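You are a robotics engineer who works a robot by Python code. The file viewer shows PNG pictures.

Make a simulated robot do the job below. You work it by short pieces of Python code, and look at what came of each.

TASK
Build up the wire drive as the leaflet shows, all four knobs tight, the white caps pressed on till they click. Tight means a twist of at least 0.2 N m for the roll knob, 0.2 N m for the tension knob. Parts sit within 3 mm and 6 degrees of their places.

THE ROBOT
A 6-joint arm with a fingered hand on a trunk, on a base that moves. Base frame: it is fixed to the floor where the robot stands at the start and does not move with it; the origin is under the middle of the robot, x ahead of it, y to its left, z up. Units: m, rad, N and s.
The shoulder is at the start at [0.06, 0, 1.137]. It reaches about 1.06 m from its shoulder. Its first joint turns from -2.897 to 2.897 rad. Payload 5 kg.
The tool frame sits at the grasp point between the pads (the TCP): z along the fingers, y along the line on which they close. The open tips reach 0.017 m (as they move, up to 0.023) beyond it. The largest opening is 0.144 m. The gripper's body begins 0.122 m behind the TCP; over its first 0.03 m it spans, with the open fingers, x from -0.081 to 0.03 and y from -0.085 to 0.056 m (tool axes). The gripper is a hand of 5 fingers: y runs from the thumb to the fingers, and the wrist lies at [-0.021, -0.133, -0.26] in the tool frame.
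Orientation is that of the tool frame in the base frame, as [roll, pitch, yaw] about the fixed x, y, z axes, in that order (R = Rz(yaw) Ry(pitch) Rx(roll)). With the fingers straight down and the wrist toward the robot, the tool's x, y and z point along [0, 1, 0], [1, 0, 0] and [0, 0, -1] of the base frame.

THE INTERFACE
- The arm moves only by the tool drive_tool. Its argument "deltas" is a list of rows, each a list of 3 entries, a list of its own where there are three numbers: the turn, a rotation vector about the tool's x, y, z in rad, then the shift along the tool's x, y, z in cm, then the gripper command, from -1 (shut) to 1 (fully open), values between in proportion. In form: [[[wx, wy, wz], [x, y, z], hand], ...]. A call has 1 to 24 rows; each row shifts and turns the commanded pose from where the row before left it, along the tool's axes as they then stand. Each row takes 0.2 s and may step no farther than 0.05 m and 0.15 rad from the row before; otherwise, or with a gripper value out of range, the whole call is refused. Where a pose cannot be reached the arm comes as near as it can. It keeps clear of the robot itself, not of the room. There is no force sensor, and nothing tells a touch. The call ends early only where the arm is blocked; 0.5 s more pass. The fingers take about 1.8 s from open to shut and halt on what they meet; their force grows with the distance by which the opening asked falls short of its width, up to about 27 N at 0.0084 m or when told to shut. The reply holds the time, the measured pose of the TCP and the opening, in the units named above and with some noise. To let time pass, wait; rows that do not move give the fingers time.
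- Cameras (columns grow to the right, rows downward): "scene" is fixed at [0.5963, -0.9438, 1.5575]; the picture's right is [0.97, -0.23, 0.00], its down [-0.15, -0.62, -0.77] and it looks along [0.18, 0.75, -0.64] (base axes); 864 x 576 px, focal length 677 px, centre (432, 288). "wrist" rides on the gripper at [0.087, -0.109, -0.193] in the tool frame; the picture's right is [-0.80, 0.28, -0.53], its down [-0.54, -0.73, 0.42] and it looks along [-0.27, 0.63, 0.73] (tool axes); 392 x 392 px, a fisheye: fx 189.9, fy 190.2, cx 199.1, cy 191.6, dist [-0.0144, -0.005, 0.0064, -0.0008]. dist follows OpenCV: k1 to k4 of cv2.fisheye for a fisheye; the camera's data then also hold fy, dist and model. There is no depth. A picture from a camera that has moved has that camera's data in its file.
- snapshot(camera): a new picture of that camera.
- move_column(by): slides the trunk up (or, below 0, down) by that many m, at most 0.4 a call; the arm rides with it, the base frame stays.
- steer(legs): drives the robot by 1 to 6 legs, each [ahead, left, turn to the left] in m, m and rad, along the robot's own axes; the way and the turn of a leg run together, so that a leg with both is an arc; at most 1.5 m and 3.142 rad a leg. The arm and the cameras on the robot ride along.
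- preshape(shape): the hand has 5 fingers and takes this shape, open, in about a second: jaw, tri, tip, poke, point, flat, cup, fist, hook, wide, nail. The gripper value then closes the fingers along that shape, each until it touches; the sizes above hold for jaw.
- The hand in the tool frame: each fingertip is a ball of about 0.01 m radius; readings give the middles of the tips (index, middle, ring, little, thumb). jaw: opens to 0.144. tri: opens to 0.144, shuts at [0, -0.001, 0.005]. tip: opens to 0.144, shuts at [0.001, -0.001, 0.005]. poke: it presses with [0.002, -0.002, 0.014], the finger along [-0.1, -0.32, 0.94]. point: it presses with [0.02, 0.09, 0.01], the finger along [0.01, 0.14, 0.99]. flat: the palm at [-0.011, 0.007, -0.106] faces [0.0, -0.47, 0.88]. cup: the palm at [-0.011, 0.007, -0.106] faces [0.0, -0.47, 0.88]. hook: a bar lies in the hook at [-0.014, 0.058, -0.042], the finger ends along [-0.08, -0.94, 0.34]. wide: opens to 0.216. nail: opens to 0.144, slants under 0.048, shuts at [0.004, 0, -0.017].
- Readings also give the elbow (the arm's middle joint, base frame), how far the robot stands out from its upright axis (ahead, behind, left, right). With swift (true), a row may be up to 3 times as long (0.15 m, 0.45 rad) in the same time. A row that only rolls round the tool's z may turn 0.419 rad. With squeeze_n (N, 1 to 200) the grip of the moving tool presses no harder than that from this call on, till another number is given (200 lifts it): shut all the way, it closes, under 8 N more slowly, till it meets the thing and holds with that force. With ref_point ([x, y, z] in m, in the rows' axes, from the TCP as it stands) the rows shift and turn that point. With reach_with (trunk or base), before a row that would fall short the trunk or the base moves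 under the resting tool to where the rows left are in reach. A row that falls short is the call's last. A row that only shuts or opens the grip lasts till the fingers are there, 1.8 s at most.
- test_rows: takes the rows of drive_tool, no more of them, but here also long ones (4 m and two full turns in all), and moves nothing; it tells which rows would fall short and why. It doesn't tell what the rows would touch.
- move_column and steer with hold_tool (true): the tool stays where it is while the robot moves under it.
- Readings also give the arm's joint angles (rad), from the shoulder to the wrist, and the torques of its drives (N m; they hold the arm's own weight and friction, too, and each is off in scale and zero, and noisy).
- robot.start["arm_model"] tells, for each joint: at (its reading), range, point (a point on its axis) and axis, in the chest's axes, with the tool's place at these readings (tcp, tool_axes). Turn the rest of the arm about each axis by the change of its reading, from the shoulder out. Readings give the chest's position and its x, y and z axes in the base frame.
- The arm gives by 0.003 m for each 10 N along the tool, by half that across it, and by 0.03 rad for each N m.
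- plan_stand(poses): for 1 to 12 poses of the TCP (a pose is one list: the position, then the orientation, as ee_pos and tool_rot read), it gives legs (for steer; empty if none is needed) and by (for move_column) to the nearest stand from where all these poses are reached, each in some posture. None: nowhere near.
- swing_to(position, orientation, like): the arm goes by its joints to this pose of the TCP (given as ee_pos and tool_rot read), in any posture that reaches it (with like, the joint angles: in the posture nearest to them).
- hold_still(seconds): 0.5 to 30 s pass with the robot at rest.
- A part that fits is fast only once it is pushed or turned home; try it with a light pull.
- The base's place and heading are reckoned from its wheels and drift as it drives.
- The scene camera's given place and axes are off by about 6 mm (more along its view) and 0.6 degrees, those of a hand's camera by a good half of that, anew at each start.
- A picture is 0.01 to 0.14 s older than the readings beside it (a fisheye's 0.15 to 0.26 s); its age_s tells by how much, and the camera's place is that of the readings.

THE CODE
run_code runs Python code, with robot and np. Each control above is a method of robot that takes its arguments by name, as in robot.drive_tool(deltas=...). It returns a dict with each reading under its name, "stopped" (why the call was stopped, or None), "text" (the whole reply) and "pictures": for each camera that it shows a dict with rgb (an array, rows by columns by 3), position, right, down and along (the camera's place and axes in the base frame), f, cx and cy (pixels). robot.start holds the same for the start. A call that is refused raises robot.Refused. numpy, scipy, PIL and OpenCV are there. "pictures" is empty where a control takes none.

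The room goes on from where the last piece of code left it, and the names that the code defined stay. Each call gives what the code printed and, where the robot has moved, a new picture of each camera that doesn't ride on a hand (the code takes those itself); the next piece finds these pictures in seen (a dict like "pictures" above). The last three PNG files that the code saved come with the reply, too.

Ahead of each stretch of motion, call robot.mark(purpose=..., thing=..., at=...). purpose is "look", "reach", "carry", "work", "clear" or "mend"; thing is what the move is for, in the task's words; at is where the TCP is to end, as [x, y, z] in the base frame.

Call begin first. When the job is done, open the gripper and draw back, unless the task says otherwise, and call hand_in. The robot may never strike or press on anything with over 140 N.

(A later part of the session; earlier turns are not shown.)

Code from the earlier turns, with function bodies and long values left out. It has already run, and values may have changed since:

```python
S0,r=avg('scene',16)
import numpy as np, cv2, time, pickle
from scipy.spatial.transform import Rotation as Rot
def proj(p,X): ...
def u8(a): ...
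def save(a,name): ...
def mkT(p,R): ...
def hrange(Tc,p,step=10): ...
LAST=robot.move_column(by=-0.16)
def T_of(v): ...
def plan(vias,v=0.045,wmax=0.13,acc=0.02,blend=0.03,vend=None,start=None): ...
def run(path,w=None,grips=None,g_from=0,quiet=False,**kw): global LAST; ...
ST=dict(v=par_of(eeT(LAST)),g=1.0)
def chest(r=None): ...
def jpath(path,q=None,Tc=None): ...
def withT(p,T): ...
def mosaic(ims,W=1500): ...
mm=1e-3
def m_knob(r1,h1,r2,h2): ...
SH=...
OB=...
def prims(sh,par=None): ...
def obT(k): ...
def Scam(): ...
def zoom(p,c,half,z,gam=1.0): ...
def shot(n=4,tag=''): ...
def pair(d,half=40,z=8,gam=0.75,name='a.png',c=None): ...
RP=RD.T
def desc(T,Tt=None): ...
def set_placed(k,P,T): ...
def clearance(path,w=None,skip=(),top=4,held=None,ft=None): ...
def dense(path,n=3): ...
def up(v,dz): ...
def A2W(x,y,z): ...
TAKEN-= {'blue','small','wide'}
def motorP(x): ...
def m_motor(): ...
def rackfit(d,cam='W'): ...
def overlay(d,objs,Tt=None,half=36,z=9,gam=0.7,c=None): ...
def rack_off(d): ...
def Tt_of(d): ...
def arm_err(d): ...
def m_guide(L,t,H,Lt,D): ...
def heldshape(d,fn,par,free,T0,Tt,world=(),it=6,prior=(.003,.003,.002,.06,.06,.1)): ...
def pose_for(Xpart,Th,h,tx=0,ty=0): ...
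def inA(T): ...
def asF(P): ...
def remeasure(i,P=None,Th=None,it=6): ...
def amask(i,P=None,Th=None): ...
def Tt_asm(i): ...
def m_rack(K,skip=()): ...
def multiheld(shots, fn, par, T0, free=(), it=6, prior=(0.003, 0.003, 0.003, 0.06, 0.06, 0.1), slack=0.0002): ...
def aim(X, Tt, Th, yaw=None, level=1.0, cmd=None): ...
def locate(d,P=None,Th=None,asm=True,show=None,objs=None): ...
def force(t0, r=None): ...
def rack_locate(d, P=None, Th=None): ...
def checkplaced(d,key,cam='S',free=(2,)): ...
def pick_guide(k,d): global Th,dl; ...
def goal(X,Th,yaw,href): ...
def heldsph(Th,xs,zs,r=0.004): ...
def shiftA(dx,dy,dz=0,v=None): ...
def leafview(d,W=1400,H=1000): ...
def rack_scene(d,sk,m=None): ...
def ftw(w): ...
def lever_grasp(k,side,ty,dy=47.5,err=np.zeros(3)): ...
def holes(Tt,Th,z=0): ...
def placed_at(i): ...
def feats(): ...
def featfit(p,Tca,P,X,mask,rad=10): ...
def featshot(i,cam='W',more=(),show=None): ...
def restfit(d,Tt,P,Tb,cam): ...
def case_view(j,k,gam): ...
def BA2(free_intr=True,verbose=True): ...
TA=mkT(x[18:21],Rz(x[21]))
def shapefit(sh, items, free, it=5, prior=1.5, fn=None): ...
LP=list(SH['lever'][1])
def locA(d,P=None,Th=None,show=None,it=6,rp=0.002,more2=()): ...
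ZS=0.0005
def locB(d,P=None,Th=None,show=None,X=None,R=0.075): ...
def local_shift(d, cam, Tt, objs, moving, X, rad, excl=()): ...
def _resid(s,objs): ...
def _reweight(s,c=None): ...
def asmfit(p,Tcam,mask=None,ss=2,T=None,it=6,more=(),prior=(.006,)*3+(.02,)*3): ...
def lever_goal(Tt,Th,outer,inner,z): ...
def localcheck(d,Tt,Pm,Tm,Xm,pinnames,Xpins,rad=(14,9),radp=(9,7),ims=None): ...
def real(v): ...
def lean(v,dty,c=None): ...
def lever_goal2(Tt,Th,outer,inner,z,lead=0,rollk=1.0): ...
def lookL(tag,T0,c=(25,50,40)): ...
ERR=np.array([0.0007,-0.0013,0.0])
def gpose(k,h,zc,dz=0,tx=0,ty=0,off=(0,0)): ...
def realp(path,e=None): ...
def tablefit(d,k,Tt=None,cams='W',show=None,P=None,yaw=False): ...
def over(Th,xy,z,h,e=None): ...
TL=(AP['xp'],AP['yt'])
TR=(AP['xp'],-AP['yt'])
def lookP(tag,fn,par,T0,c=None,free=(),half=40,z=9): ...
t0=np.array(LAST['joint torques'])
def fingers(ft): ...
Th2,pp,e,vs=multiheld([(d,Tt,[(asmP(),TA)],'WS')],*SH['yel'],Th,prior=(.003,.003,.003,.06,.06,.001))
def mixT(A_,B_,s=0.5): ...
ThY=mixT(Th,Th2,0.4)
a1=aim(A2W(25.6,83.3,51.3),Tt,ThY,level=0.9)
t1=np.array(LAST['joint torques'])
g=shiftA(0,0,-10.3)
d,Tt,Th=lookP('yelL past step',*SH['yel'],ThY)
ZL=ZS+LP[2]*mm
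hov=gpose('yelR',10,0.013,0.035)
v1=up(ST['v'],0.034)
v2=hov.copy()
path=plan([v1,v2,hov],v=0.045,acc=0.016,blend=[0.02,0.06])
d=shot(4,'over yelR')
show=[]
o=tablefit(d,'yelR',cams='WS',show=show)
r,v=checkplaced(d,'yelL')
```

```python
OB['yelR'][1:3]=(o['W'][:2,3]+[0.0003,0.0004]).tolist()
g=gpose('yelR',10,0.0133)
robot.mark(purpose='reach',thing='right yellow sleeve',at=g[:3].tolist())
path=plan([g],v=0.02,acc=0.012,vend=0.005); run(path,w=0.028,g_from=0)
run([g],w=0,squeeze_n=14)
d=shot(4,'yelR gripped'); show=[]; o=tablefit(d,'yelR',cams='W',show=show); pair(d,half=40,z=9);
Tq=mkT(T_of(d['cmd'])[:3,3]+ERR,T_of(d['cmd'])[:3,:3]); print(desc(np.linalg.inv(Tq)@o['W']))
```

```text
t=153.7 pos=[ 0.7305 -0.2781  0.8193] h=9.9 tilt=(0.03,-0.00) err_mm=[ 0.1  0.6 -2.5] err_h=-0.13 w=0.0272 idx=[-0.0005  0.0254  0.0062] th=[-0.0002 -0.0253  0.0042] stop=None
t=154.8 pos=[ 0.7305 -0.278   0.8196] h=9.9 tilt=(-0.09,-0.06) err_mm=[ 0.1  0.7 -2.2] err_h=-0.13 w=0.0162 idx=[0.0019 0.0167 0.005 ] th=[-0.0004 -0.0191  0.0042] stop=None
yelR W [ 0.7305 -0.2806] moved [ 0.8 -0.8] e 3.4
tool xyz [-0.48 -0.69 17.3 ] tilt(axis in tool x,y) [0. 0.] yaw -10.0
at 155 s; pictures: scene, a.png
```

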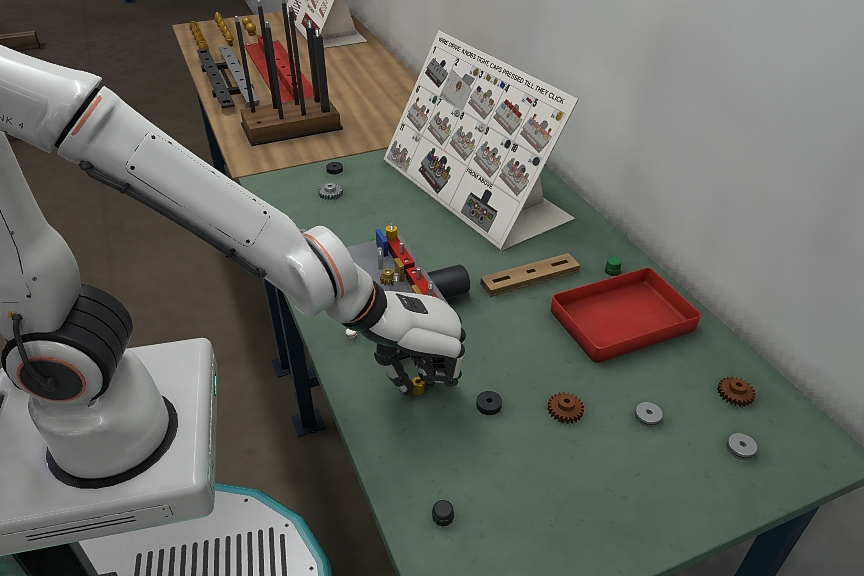

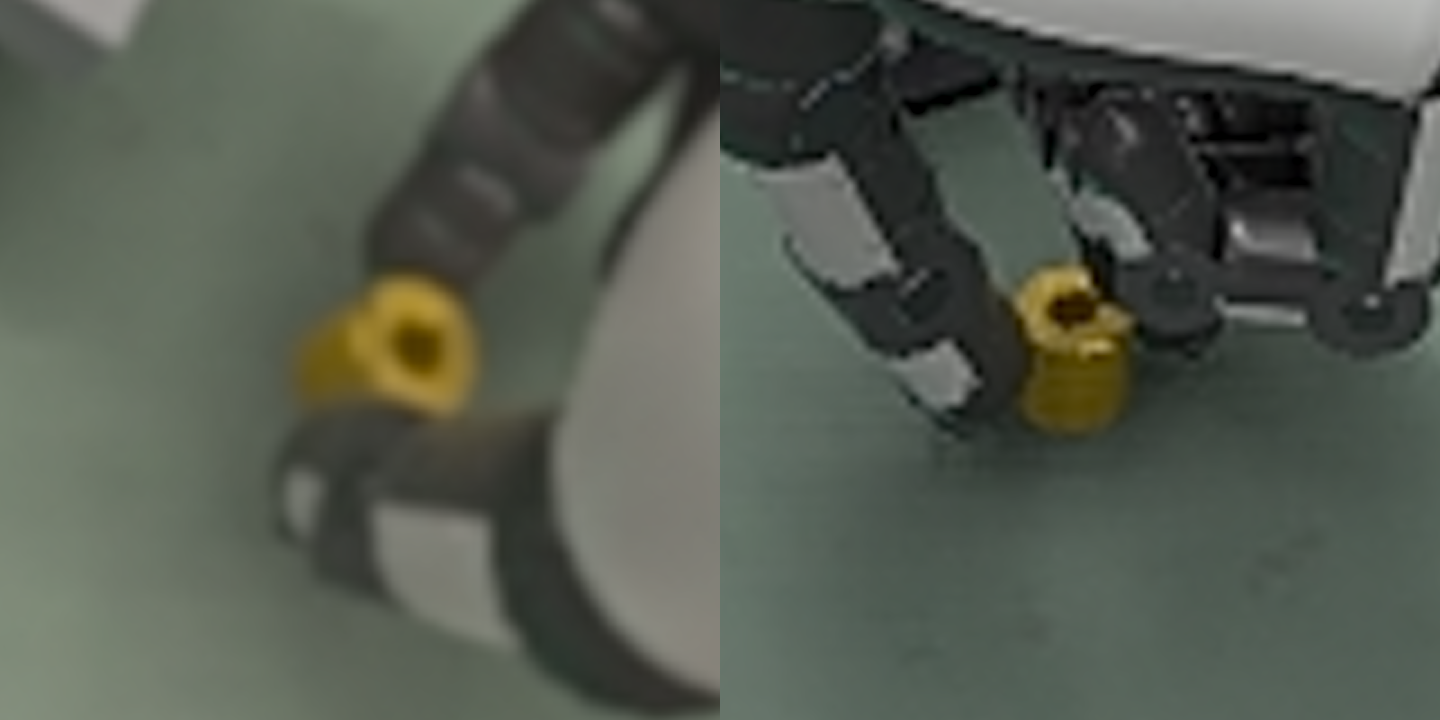

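```python
TAKEN.add('yelR')
def tiltT(xyz,ax,ay): # upright part, leaning by ax, ay degrees toward tool x, y
    return mkT(np.array(xyz)*mm,Rot.from_rotvec(np.cross([0,0,-1.],[np.radians(ax),np.radians(ay),0])).as_matrix()@RP)
Th0=tiltT((0.5,-1.5,15.8),0.3,2.0); print(desc(Th0))
g=over(Th0,TR,53,10); print(g[:3],np.degrees(g[3:]))
v1=up(ST['v'],0.10); v2=up(g,0.025); v2[1]-=0.012
path=plan([v1,v2,g],v=0.045,acc=0.016,blend=[0.06,0.022],vend=0.005); print(len(path))
def ringsph(Th,r,h): return [((Th@np.array([(r-1)*mm*np.cos(a),(r-1)*mm*np.sin(a),z*mm,1]))[:3],0.001) for a in np.arange(16)*np.pi/8 for z in (1,h-1)]
print(clearance(realp(dense(path))[2:],ft=np.array(LAST['fingertips']),held=ringsph(Th0,9.5,19),top=5))
robot.mark(purpose='carry',thing='right yellow sleeve',at=g[:3].tolist())
run(path,squeeze_n=14); t0=np.array(LAST['joint torques'])
d,Tt,Th=lookP('yelR over stud',*SH['yel'],Th0)
```

```text
tool xyz [ 0.5 -1.5 15.8] tilt(axis in tool x,y) [0.3 2. ] yaw -0.0
[ 0.772  -0.1738  0.9415] [10.     -2.      0.2999]
8
[('_ttR', 7.1, 'held', 22), ('table', 8.6, 'held', 0), ('_tR', 14.8, 'held', 22), ('wideg', 21.1, 'F_tn', 22), ('levRlev', 34.0, 'held', 22)]
t=157.5 pos=[ 0.772  -0.174   0.9421] h=9.9 tilt=(-1.92,0.17) err_mm=[-0.  -0.2  0.6] err_h=-0.08 w=0.0149 idx=[0.0005 0.0144 0.0048] th=[-0.0004 -0.0191  0.0042] stop=None
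vs cmd (mm,mrad): vis [-0.4 -0.4 -1.5  1.1 -0.7 -1.3] ee [-0.  -0.2  0.6 -1.3  1.3 -2.2] cam [-1.7 -0.2  0.5 -1.4 -1.9 -2.2]
inner shift [-0.05  0.04] tool moves by [ 0.05 -0.01  0.04] n 2261
tool xyz [ 0.03 -2.49 14.98] tilt(axis in tool x,y) [1.1 2.1] yaw -0.0 e 5.16
asm xyz [ 23.35 -82.86  52.32] tilt [0.01 0.92] yaw 0.00
at 158 s; pictures: scene, b.png, c.png, a.png
```

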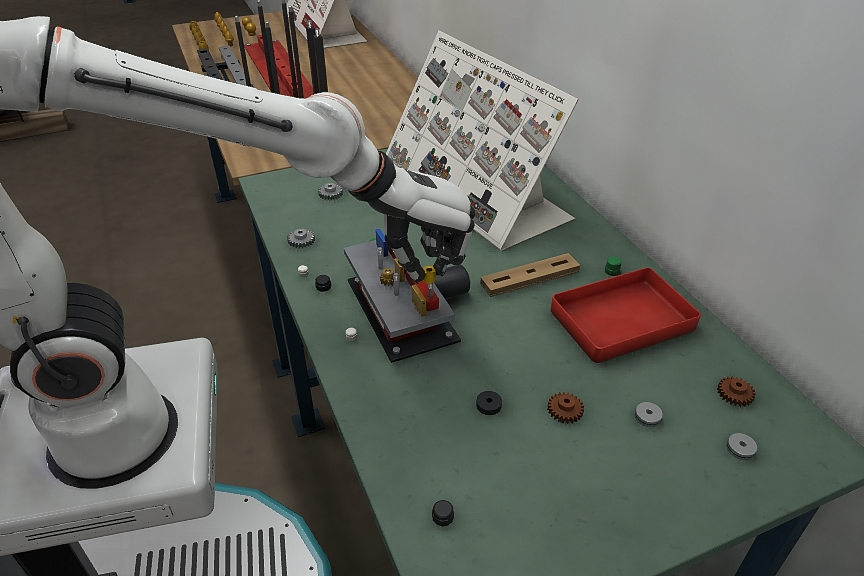

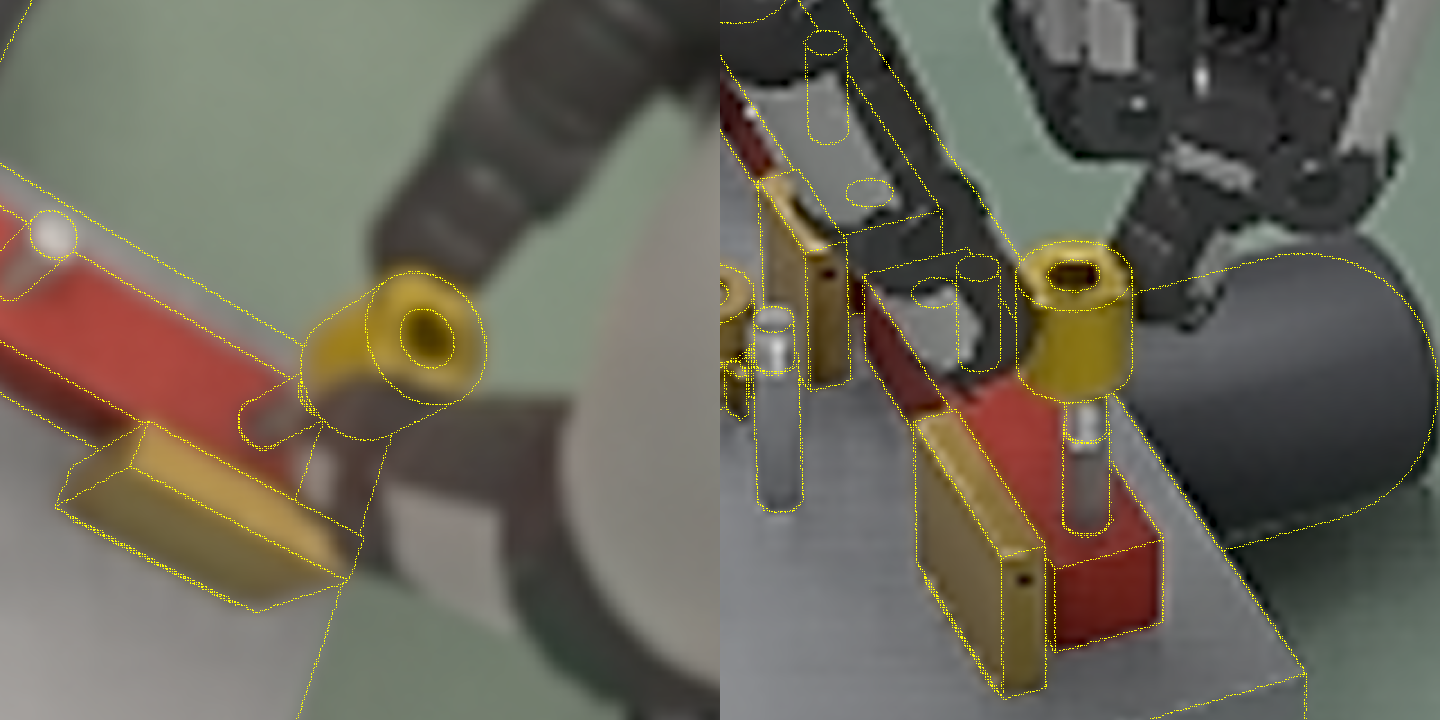

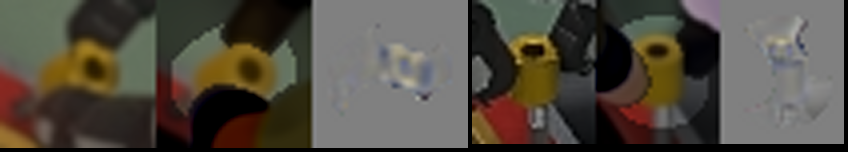

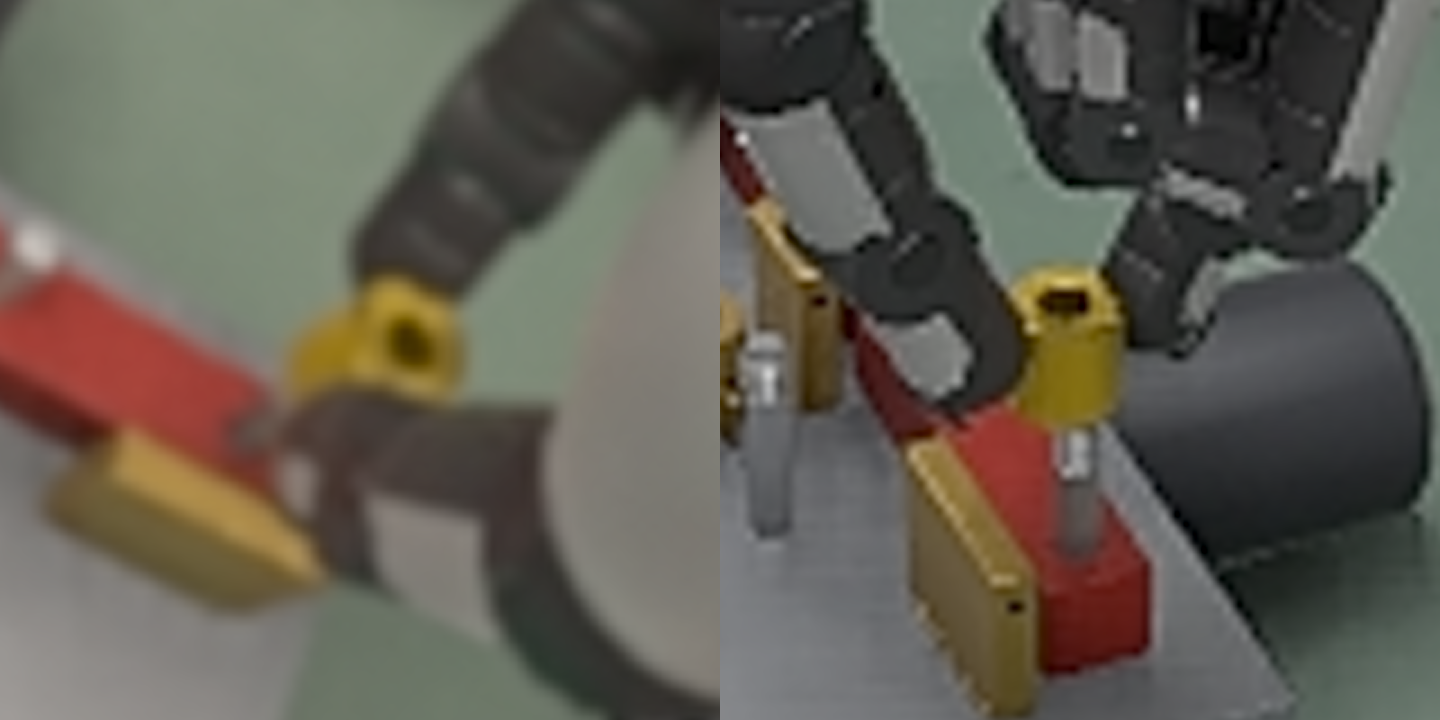

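```python
ThY=Th
a1=shiftA(1.9,-0.5,-1.3); g1=shiftA(0,0,-5.7,a1); g=shiftA(0,0,-15.3,a1)
robot.mark(purpose='carry',thing='right yellow sleeve',at=g[:3].tolist())
run([a1,shiftA(0,0,-1.5,a1),shiftA(0,0,-3.7,a1),g1],squeeze_n=14); F=force(t0); print(F)
d,Tt,Th=lookP('yelR on thread',*SH['yel'],ThY)
```

```text
t=158.8 pos=[ 0.7746 -0.1743  0.9346] h=9.8 tilt=(-1.92,0.29) err_mm=[ 0.6 -0.3  0.1] err_h=-0.19 w=0.0149 idx=[0.0005 0.0144 0.0048] th=[-0.0004 -0.0191  0.0042] stop=None
[-0.7 -0.3 -0.5]
vs cmd (mm,mrad): vis [-0.4 -0.1 -1.1  0.9 -0.5 -1.1] ee [ 0.6 -0.3  0.1 -3.3  1.3 -0.2] cam [-1.   0.3 -1.2 -0.9  0.4 -2.7]
inner shift [-0.06  0.04] tool moves by [ 0.05 -0.02  0.04] n 2297
tool xyz [-0.12 -2.62 14.74] tilt(axis in tool x,y) [2.  3.3] yaw -0.0 e 4.23
asm xyz [ 25.17 -83.23  45.96] tilt [1.28 1.75] yaw -0.04
at 159 s; pictures: scene, b.png, c.png, a.png
```

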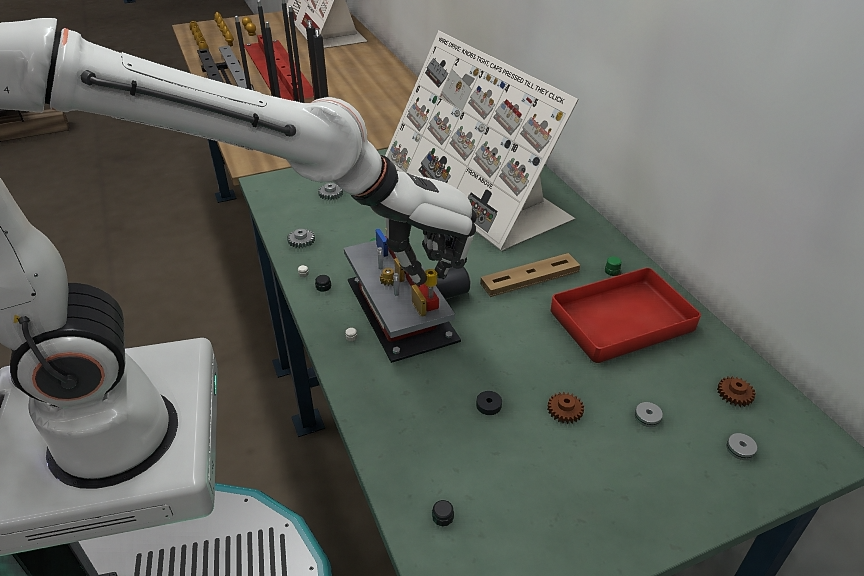

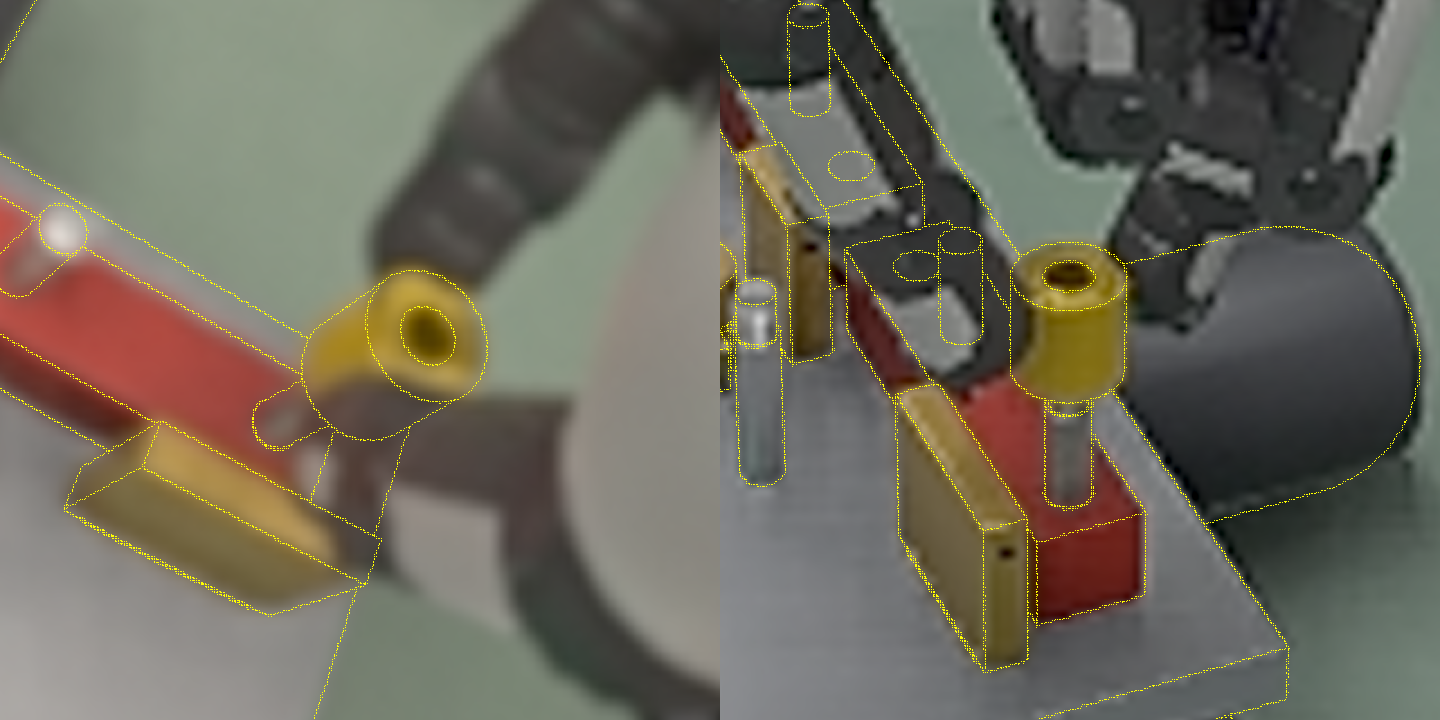

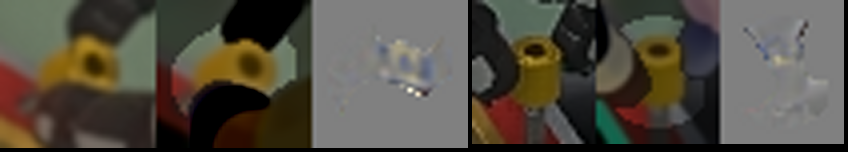

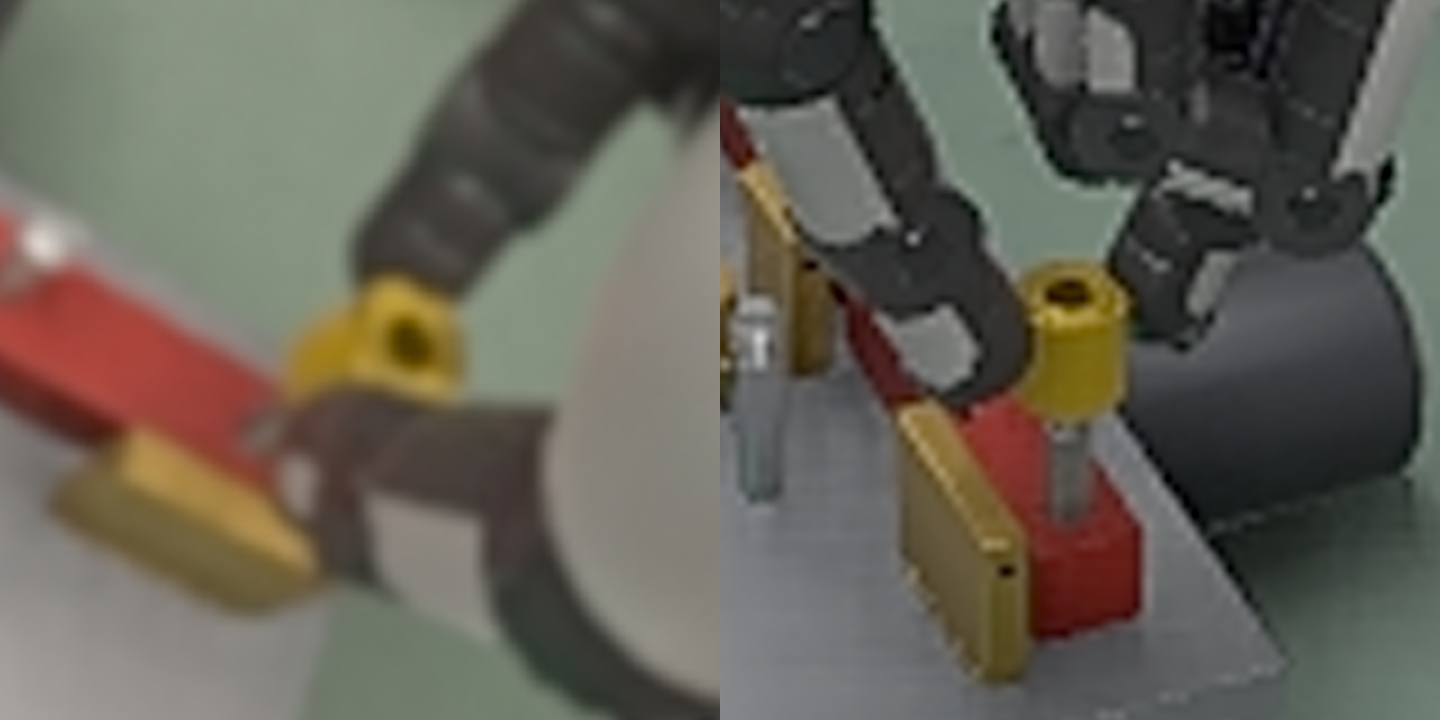

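```python
t1=np.array(LAST['joint torques'])
g=shiftA(0.1,0,-10)
robot.mark(purpose='carry',thing='right yellow sleeve',at=g[:3].tolist())
run([shiftA(0.1,0,-3),shiftA(0.1,0,-6),shiftA(0.1,0,-8.3),g],squeeze_n=14); print(force(t1))
d,Tt,Th=lookP('yelR past step',*SH['yel'],ThY)
```

```text
t=159.8 pos=[ 0.7746 -0.1734  0.9248] h=9.8 tilt=(-1.81,0.23) err_mm=[0.5 0.6 0.3] err_h=-0.19 w=0.0148 idx=[0.0005 0.0144 0.0048] th=[-0.0004 -0.0191  0.0042] stop=None
[-0.4 -0.8  0.4]
vs cmd (mm,mrad): vis [ 0.2 -0.   0.2  1.2 -0.6 -1.1] ee [ 0.5  0.6  0.3 -3.3  3.3 -1.2] cam [-2.7 -0.3  1.  -3.2 -0.3 -1.5]
inner shift [-0.19 -0.01] tool moves by [ 0.08 -0.15  0.09] n 2313
tool xyz [-0.58 -2.65 15.73] tilt(axis in tool x,y) [1.8 2.5] yaw -0.0 e 4.88
asm xyz [ 25.88 -83.87  36.32] tilt [0.44 1.53] yaw 0.00
at 160 s; pictures: scene, b.png, c.png, a.png
```

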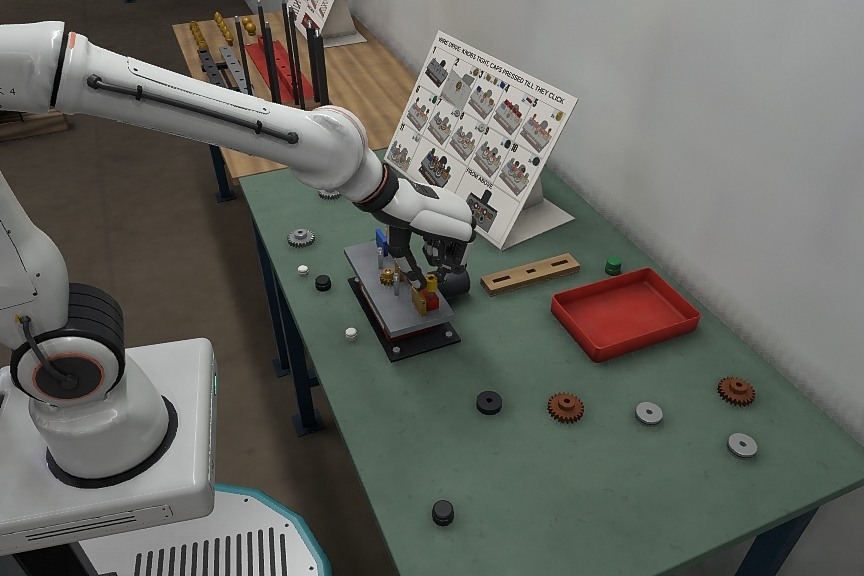

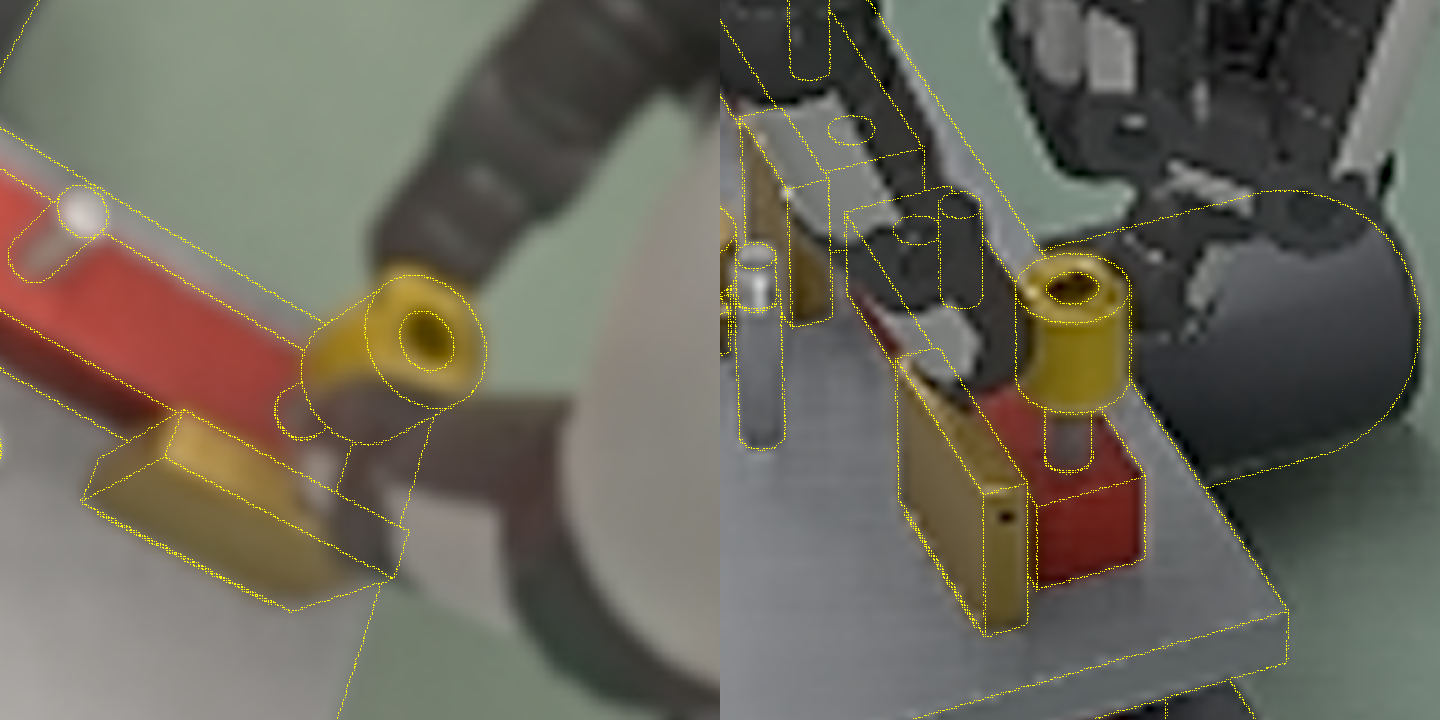

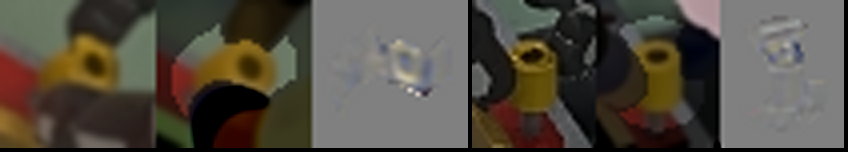

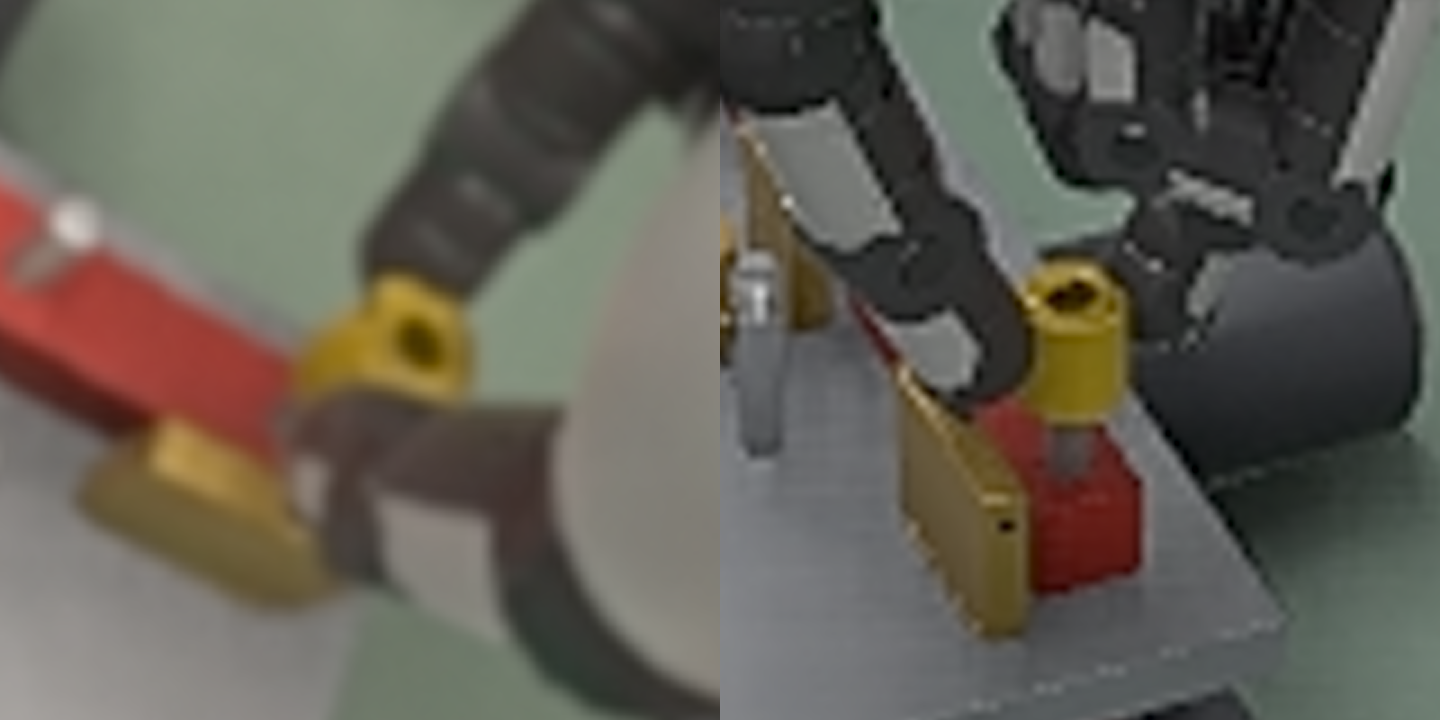

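```python
robot.mark(purpose='clear',thing='right yellow sleeve',at=up(ST['v'],0.03)[:3].tolist())
run([shiftA(0,0,-0.5)]*3,w=0.034)
ZL=0.0197
set_placed('yelL',prims('yel'),mkT([TL[0]*mm,TL[1]*mm,ZL],np.eye(3))); set_placed('yelR',prims('yel'),mkT([TR[0]*mm,TR[1]*mm,ZL],np.eye(3)))
SH['gknob']=(m_knob,[13.3,12.0,11.6,23.0])
d=shot(4,'yelR released'); print(checkplaced(d,'yelR')[0]); pair(d,half=40,z=9);
for h in (-20,0,10,20,30,40):
    g=gpose('gknobR',h,0.016); print(h,clearance(realp([g]),ft=ftw(0.04),top=4,skip=('gknobR',)),jpath(plan([g]))[-1].round(2))
```

```text
t=161.7 pos=[ 0.7748 -0.1738  0.9244] h=9.9 tilt=(-2.10,0.34) err_mm=[0.7 0.2 0.4] err_h=-0.13 w=0.0345 idx=[0.0008 0.0283 0.0065] th=[ 0.0001 -0.0274  0.004 ] stop=None
[0.78]
-20 [('leaflet', -8.6, 'cam', 0), ('tray', -1.1, 'F_i1', 0), ('table', 5.3, 'F_tn', 0), ('rack', 16.4, 'F_t1', 0)] [-0.3   0.99  0.    0.8  -0.76  1.01  0.6   1.  ]
0 [('table', 5.3, 'F_tn', 0), ('tray', 11.0, 'F_i1', 0), ('rack', 18.1, 'F_t1', 0), ('leaflet', 31.2, 'cam', 0)] [-0.24  0.94  0.    0.9  -0.42  0.79  0.15  1.  ]
10 [('table', 5.3, 'F_tn', 0), ('tray', 12.5, 'F_t1', 0), ('rack', 21.9, 'F_t1', 0), ('leaflet', 52.8, 'cam', 0)] [-0.2   0.94  0.    0.89 -0.22  0.77 -0.17  1.  ]
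20 [('table', 5.3, 'F_tn', 0), ('tray', 6.0, 'F_t1', 0), ('rack', 26.8, 'F_t1', 0), ('leaflet', 74.5, 'cam', 0)] [-0.17  0.97  0.    0.85 -0.04  0.81 -0.49  1.  ]
30 [('tray', -0.4, 'F_t1', 0), ('table', 5.3, 'F_tn', 0), ('rack', 32.3, 'F_t1', 0), ('leaflet', 96.1, 'cam', 0)] [-0.14  1.02  0.    0.76  0.09  0.91 -0.79  1.  ]
40 [('tray', -5.9, 'F_t1', 0), ('table', 5.3, 'F_tn', 0), ('rack', 38.2, 'F_t1', 0), ('leaflet', 117.3, 'cam', 0)] [-0.12  1.1   0.    0.61  0.14  1.08 -1.05  1.  ]
at 162 s; pictures: scene, a.png
```

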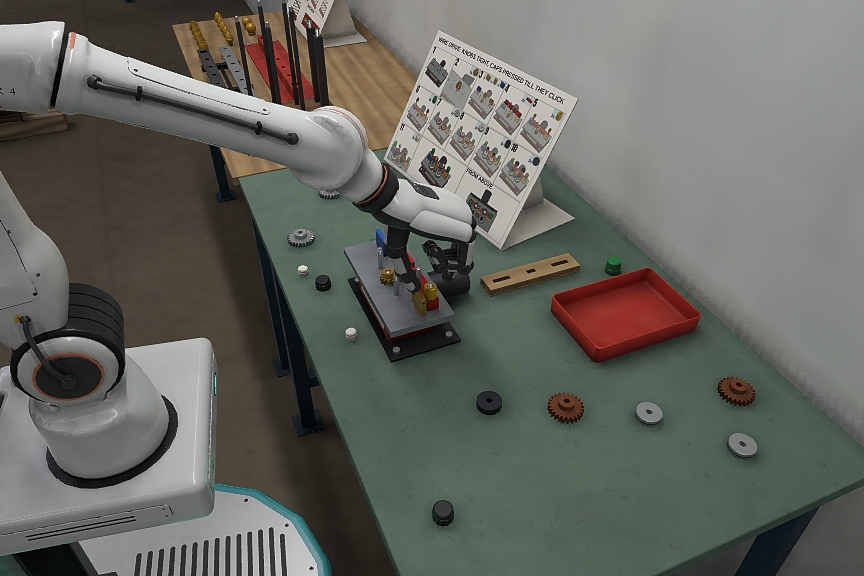

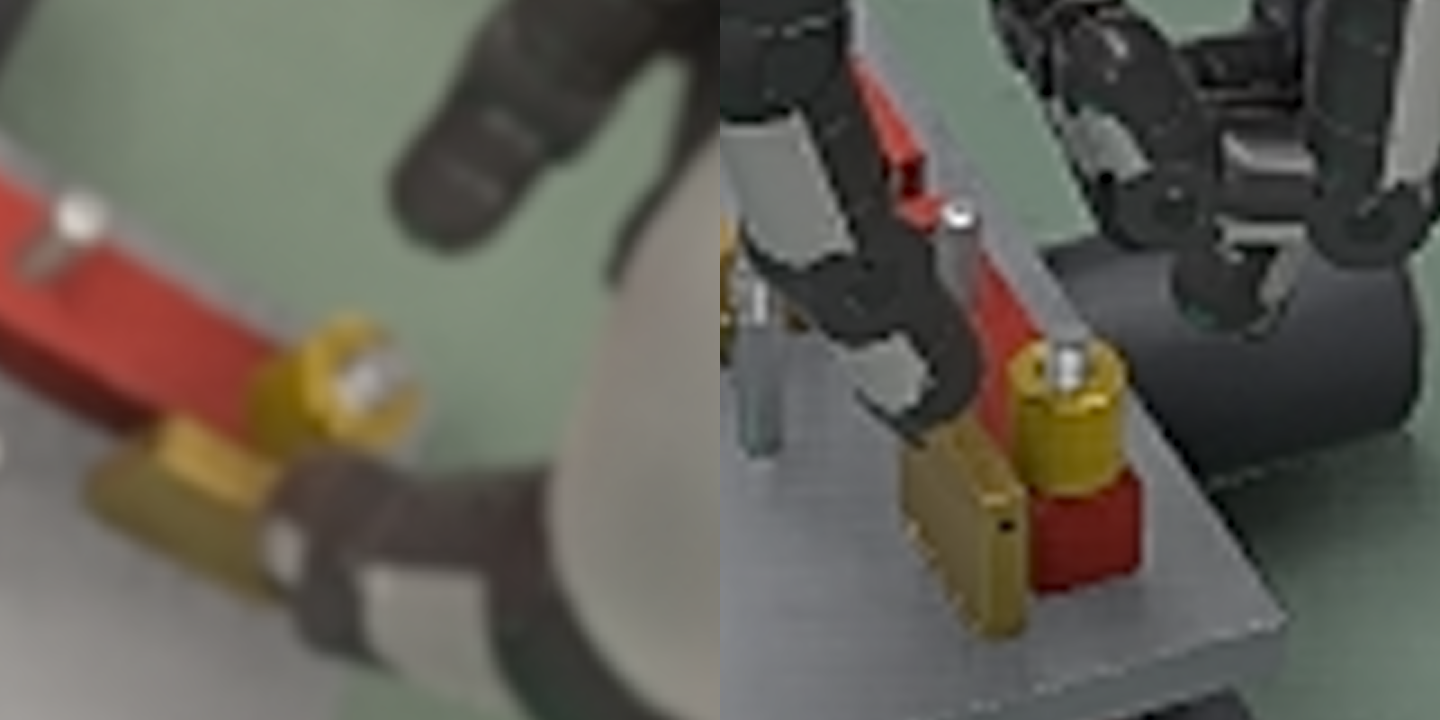

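```python
print((np.linalg.inv(TA)@obT('gknobL'))[:3,3]*1000)
for h in range(-130,131,10):
    g=gpose('gknobL',h,0.0165); print(h,[c[:3] for c in clearance(realp([g]),ft=ftw(0.04),top=3,skip=('gknobL','table'))])
print(hrange(chest(),obT('gknobL')[:3,3]+[0,0,0.02]))
```

```text
[ 23.4683 170.6119 -68.1188]
-130 [('plate', 9.0, 'F_i2'), ('blueg', 21.2, 'F_i2'), ('yelLring', 30.6, 'palm')]
-120 [('plate', 3.2, 'F_i2'), ('blueg', 12.9, 'F_i2'), ('yelLring', 24.5, 'palm')]
-110 [('plate', -1.2, 'F_i2'), ('blueg', 7.6, 'F_i2'), ('levLlev', 19.5, 'F_i2')]
-100 [('plate', -4.1, 'F_i2'), ('blueg', 5.3, 'F_i2'), ('yelLring', 13.9, 'F_i2')]
-90 [('plate', -5.6, 'F_i2'), ('blueg', 8.7, 'F_i2'), ('yelLring', 11.3, 'F_i2')]
-80 [('plate', -6.4, 'F_c'), ('blueg', 5.9, 'F_c'), ('yelLring', 13.1, 'F_i2')]
-70 [('plate', -8.1, 'F_c'), ('blueg', 6.5, 'F_c'), ('levLlev', 12.3, 'F_c')]
-60 [('plate', -8.2, 'F_c'), ('blueg', 5.7, 'F_c'), ('yelLring', 12.1, 'F_c')]
-50 [('plate', -9.4, 'F_c'), ('blueg', 3.5, 'F_c'), ('levLlev', 11.2, 'F_c')]
-40 [('plate', -10.6, 'F_c'), ('blueg', -0.6, 'F_c'), ('yelLring', 9.9, 'F_c')]
-30 [('plate', -10.1, 'F_c'), ('blueg', -5.0, 'F_c'), ('levLlev', 4.2, 'F_c')]
-20 [('plate', -8.0, 'F_c'), ('blueg', -1.5, 'F_c'), ('levLlev', 1.0, 'F_c')]
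-10 [('plate', -4.2, 'F_c'), ('levLlev', 1.4, 'F_c'), ('yelLring', 2.7, 'F_c')]
0 [('plate', 1.4, 'F_c'), ('levLlev', 5.2, 'F_c'), ('blueg', 5.3, 'F_c')]
10 [('plate', 1.4, 'F_c'), ('blueg', 8.8, 'F_c'), ('levLlev', 9.8, 'F_c')]
20 [('plate', 3.4, 'F_c'), ('levLlev', 12.4, 'F_c'), ('blueg', 13.0, 'F_c')]
30 [('plate', 5.5, 'F_c'), ('yelLring', 16.6, 'F_c'), ('levLlev', 17.6, 'F_c')]
40 [('plate', 8.2, 'F_c'), ('yelLring', 20.9, 'F_c'), ('levLlev', 23.6, 'F_c')]
50 [('plate', 11.3, 'F_t3'), ('blueg', 26.8, 'F_t3'), ('yelLring', 27.7, 'F_c')]
60 [('plate', 5.7, 'F_t3'), ('blueg', 19.0, 'F_t3'), ('foot', 31.0, 'F_t1')]
70 [('plate', 1.4, 'F_t3'), ('blueg', 12.4, 'F_t3'), ('levLlev', 23.5, 'F_t3')]
80 [('plate', -1.5, 'F_t3'), ('blueg', 8.4, 'F_t3'), ('levLlev', 17.2, 'F_t3')]
90 [('plate', -3.5, 'F_t2'), ('blueg', 6.4, 'F_t3'), ('levLlev', 13.6, 'F_t3')]
100 [('plate', -4.3, 'F_t2'), ('blueg', 8.7, 'F_t3'), ('levLlev', 12.7, 'F_t3')]
110 [('plate', -3.7, 'F_t2'), ('levLlev', 13.3, 'F_t3'), ('blueg', 14.5, 'F_t3')]
120 [('plate', -1.8, 'F_t3'), ('levLlev', 15.8, 'F_t3'), ('yelLring', 19.5, 'F_t3')]
130 [('plate', 0.9, 'F_t3'), ('levLlev', 21.1, 'F_t3'), ('yelLring', 25.4, 'F_t3')]
[[-121, 159]]
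at 162 s; pictures: none, as the robot has not moved
```

```python
hov=gpose('gknobL',45,0.0165,0.088)
v1=up(ST['v'],0.034); v2=hov.copy(); v2[2]=v1[2]; v2[1]-=0.03; v2[3]=np.radians(41)
path=plan([v1,v2,hov],v=0.045,acc=0.016,blend=[0.02,0.04]); print(len(path))
print(clearance(realp(dense(path)),ft=ftw(0.034),top=4)); print(clearance(realp([hov]),ft=ftw(0.144),top=4))
robot.mark(purpose='reach',thing='left green tension knob',at=hov[:3].tolist())
run(path)
LAST=robot.preshape(shape='tri'); ST['g']=1.0; print(LAST['text'])
d=shot(4,'over gknobL'); save(np.hstack([cv2.resize(u8(d['W']['rgb']),None,fx=2,fy=2,interpolation=cv2.INTER_CUBIC),zoom(d['S'],proj(withT(S0,Scam()),ST['v'][:3]),98,4,0.8)[0]]),'a.png')
```

```text
10
[('wideg', 4.5, 'F_tn', 0), ('yelRring', 6.2, 'F_t0', 0), ('_ttR', 9.3, 'F_t0', 0), ('_tR', 10.8, 'F_t0', 0)]
[('plate', 26.7, 'F_tn', 0), ('blueg', 41.0, 'F_t0', 0), ('house', 55.8, 'F_tn', 0), ('yelLring', 57.5, 'F_t1', 0)]
t=164.2 pos=[0.7267 0.0795 0.913 ] h=44.9 tilt=(0.09,0.00) err_mm=[ 0.6  2.5 -0. ] err_h=-0.13 w=0.0345 idx=[0.0006 0.0271 0.0063] th=[ 0.0001 -0.0274  0.004 ] stop=None
time_s: 165.1
ee_pos: [0.7267, 0.0796, 0.9129]
tool_rot: [-3.141, -0.003, 2.353]
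width: 0.1339
shape: tri
fingertips: [[0.0106, 0.0782, 0.0049], [-0.0126, 0.0728, 0.0061], [-0.0362, -0.0103, -0.0787], [-0.0508, -0.0121, -0.0876], [0.0002, -0.0821, 0.0029]]
joint angles: [-0.599, -0.007, 0.0, 2.066, 0.129, 0.532, -0.525]
joint torques: [-2.32, -20.25, -0.28, -14.21, 0.28, -1.6, 0.25]
elbow: [0.33, -0.2448, 1.332]
trunk travel left (down, up): [-0.386, 0.204]
robot x, y, heading: [0.2389, -0.2648, -0.01]
stands out: [0.576, 0.319, 0.427, 0.319]
chest position: [0.241, -0.2645, 0.9782]
chest axes: [[1.0, -0.0082, -0.0005], [0.0082, 1.0, -0.0011], [0.0005, 0.0011, 1.0]]
at 168 s; pictures: scene, a.png
```

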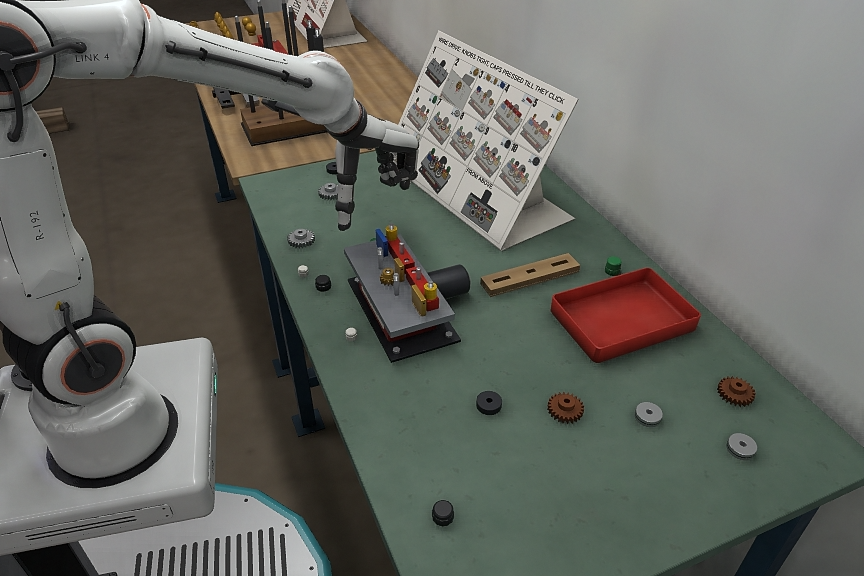

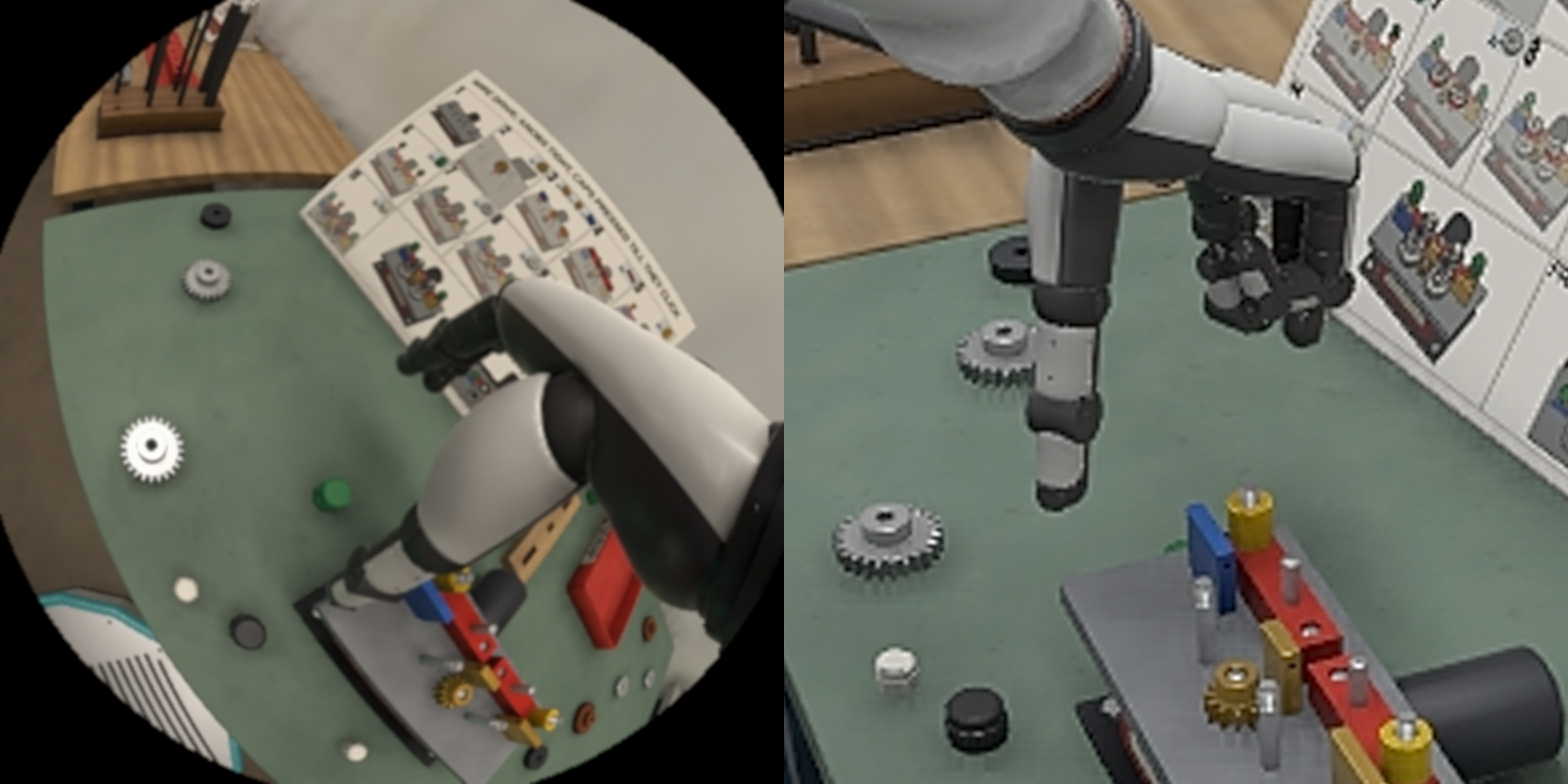

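```python
_fingers1=fingers
def fingers(ft):
    ft=np.array(ft); F=_fingers1(ft)
    if ft[1][2]<-0.03: return F
    F=[q for j,q in enumerate(F) if j not in(9,10,17)]
    f2=ft.copy(); f2[0]=ft[1]; M=[q for q in _fingers1(f2) if q[1].startswith('F_i')]
    for q in M:
        a,b=np.array(q[2],float),np.array(q[3],float)
        for p in (a,b): p[0]=ft[1][0]+(-0.012-ft[1][0])*np.clip(-p[2]/0.1,0,1)
        F.append((q[0],q[1].replace('F_i','F_m'),a,b,q[4]))
    return F
def ftw3(w):
    ft=np.array(LAST['fingertips']); ft[0]=[0.0105,w/2+0.0085,0.0055]; ft[1]=[-0.0125,w/2+0.0085,0.0055]; ft[4]=[0,-w/2-0.0105,0.0037]; return ft
show=[]; Tt=locA(d,show=show); o=tablefit(d,'gknobL',Tt,show=show); o2=tablefit(d,'gknobL',show=show)
for k in ('gearA','capL','bknobL','gearB'): tablefit(d,k,Tt)
show+=overlay(d,[(fingers(d['rd']['fingertips']),Tt)],Tt,half=80,z=4)
save(mosaic(show),'a.png')
```

```text
vs cmd (mm,mrad): vis [ 0.8  0.6 -1.1  1.  -1.   1.9] ee [ 0.6  2.6 -0.1 -3.2  0.6  3. ] cam [ 0.3  1.1  0.5 -1.4 -0.7  1.5]
gknobL W [0.7251 0.0751] moved [-0.5  0. ] e 1.9
gknobL W [0.7255 0.0729] moved [-0.1 -2.2] e 1.9
gearA W [0.5926 0.1449] moved [-0.6  0.7] e 4.0
capL W [0.5877 0.0392] moved [-0.2 -0.3] e 2.3
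bknobL W [ 0.6193 -0.0052] moved [0.4 0.3] e 2.8
gearB W [0.6659 0.3009] moved [-1.1  0.9] e 2.9
at 168 s; pictures: a.png
```

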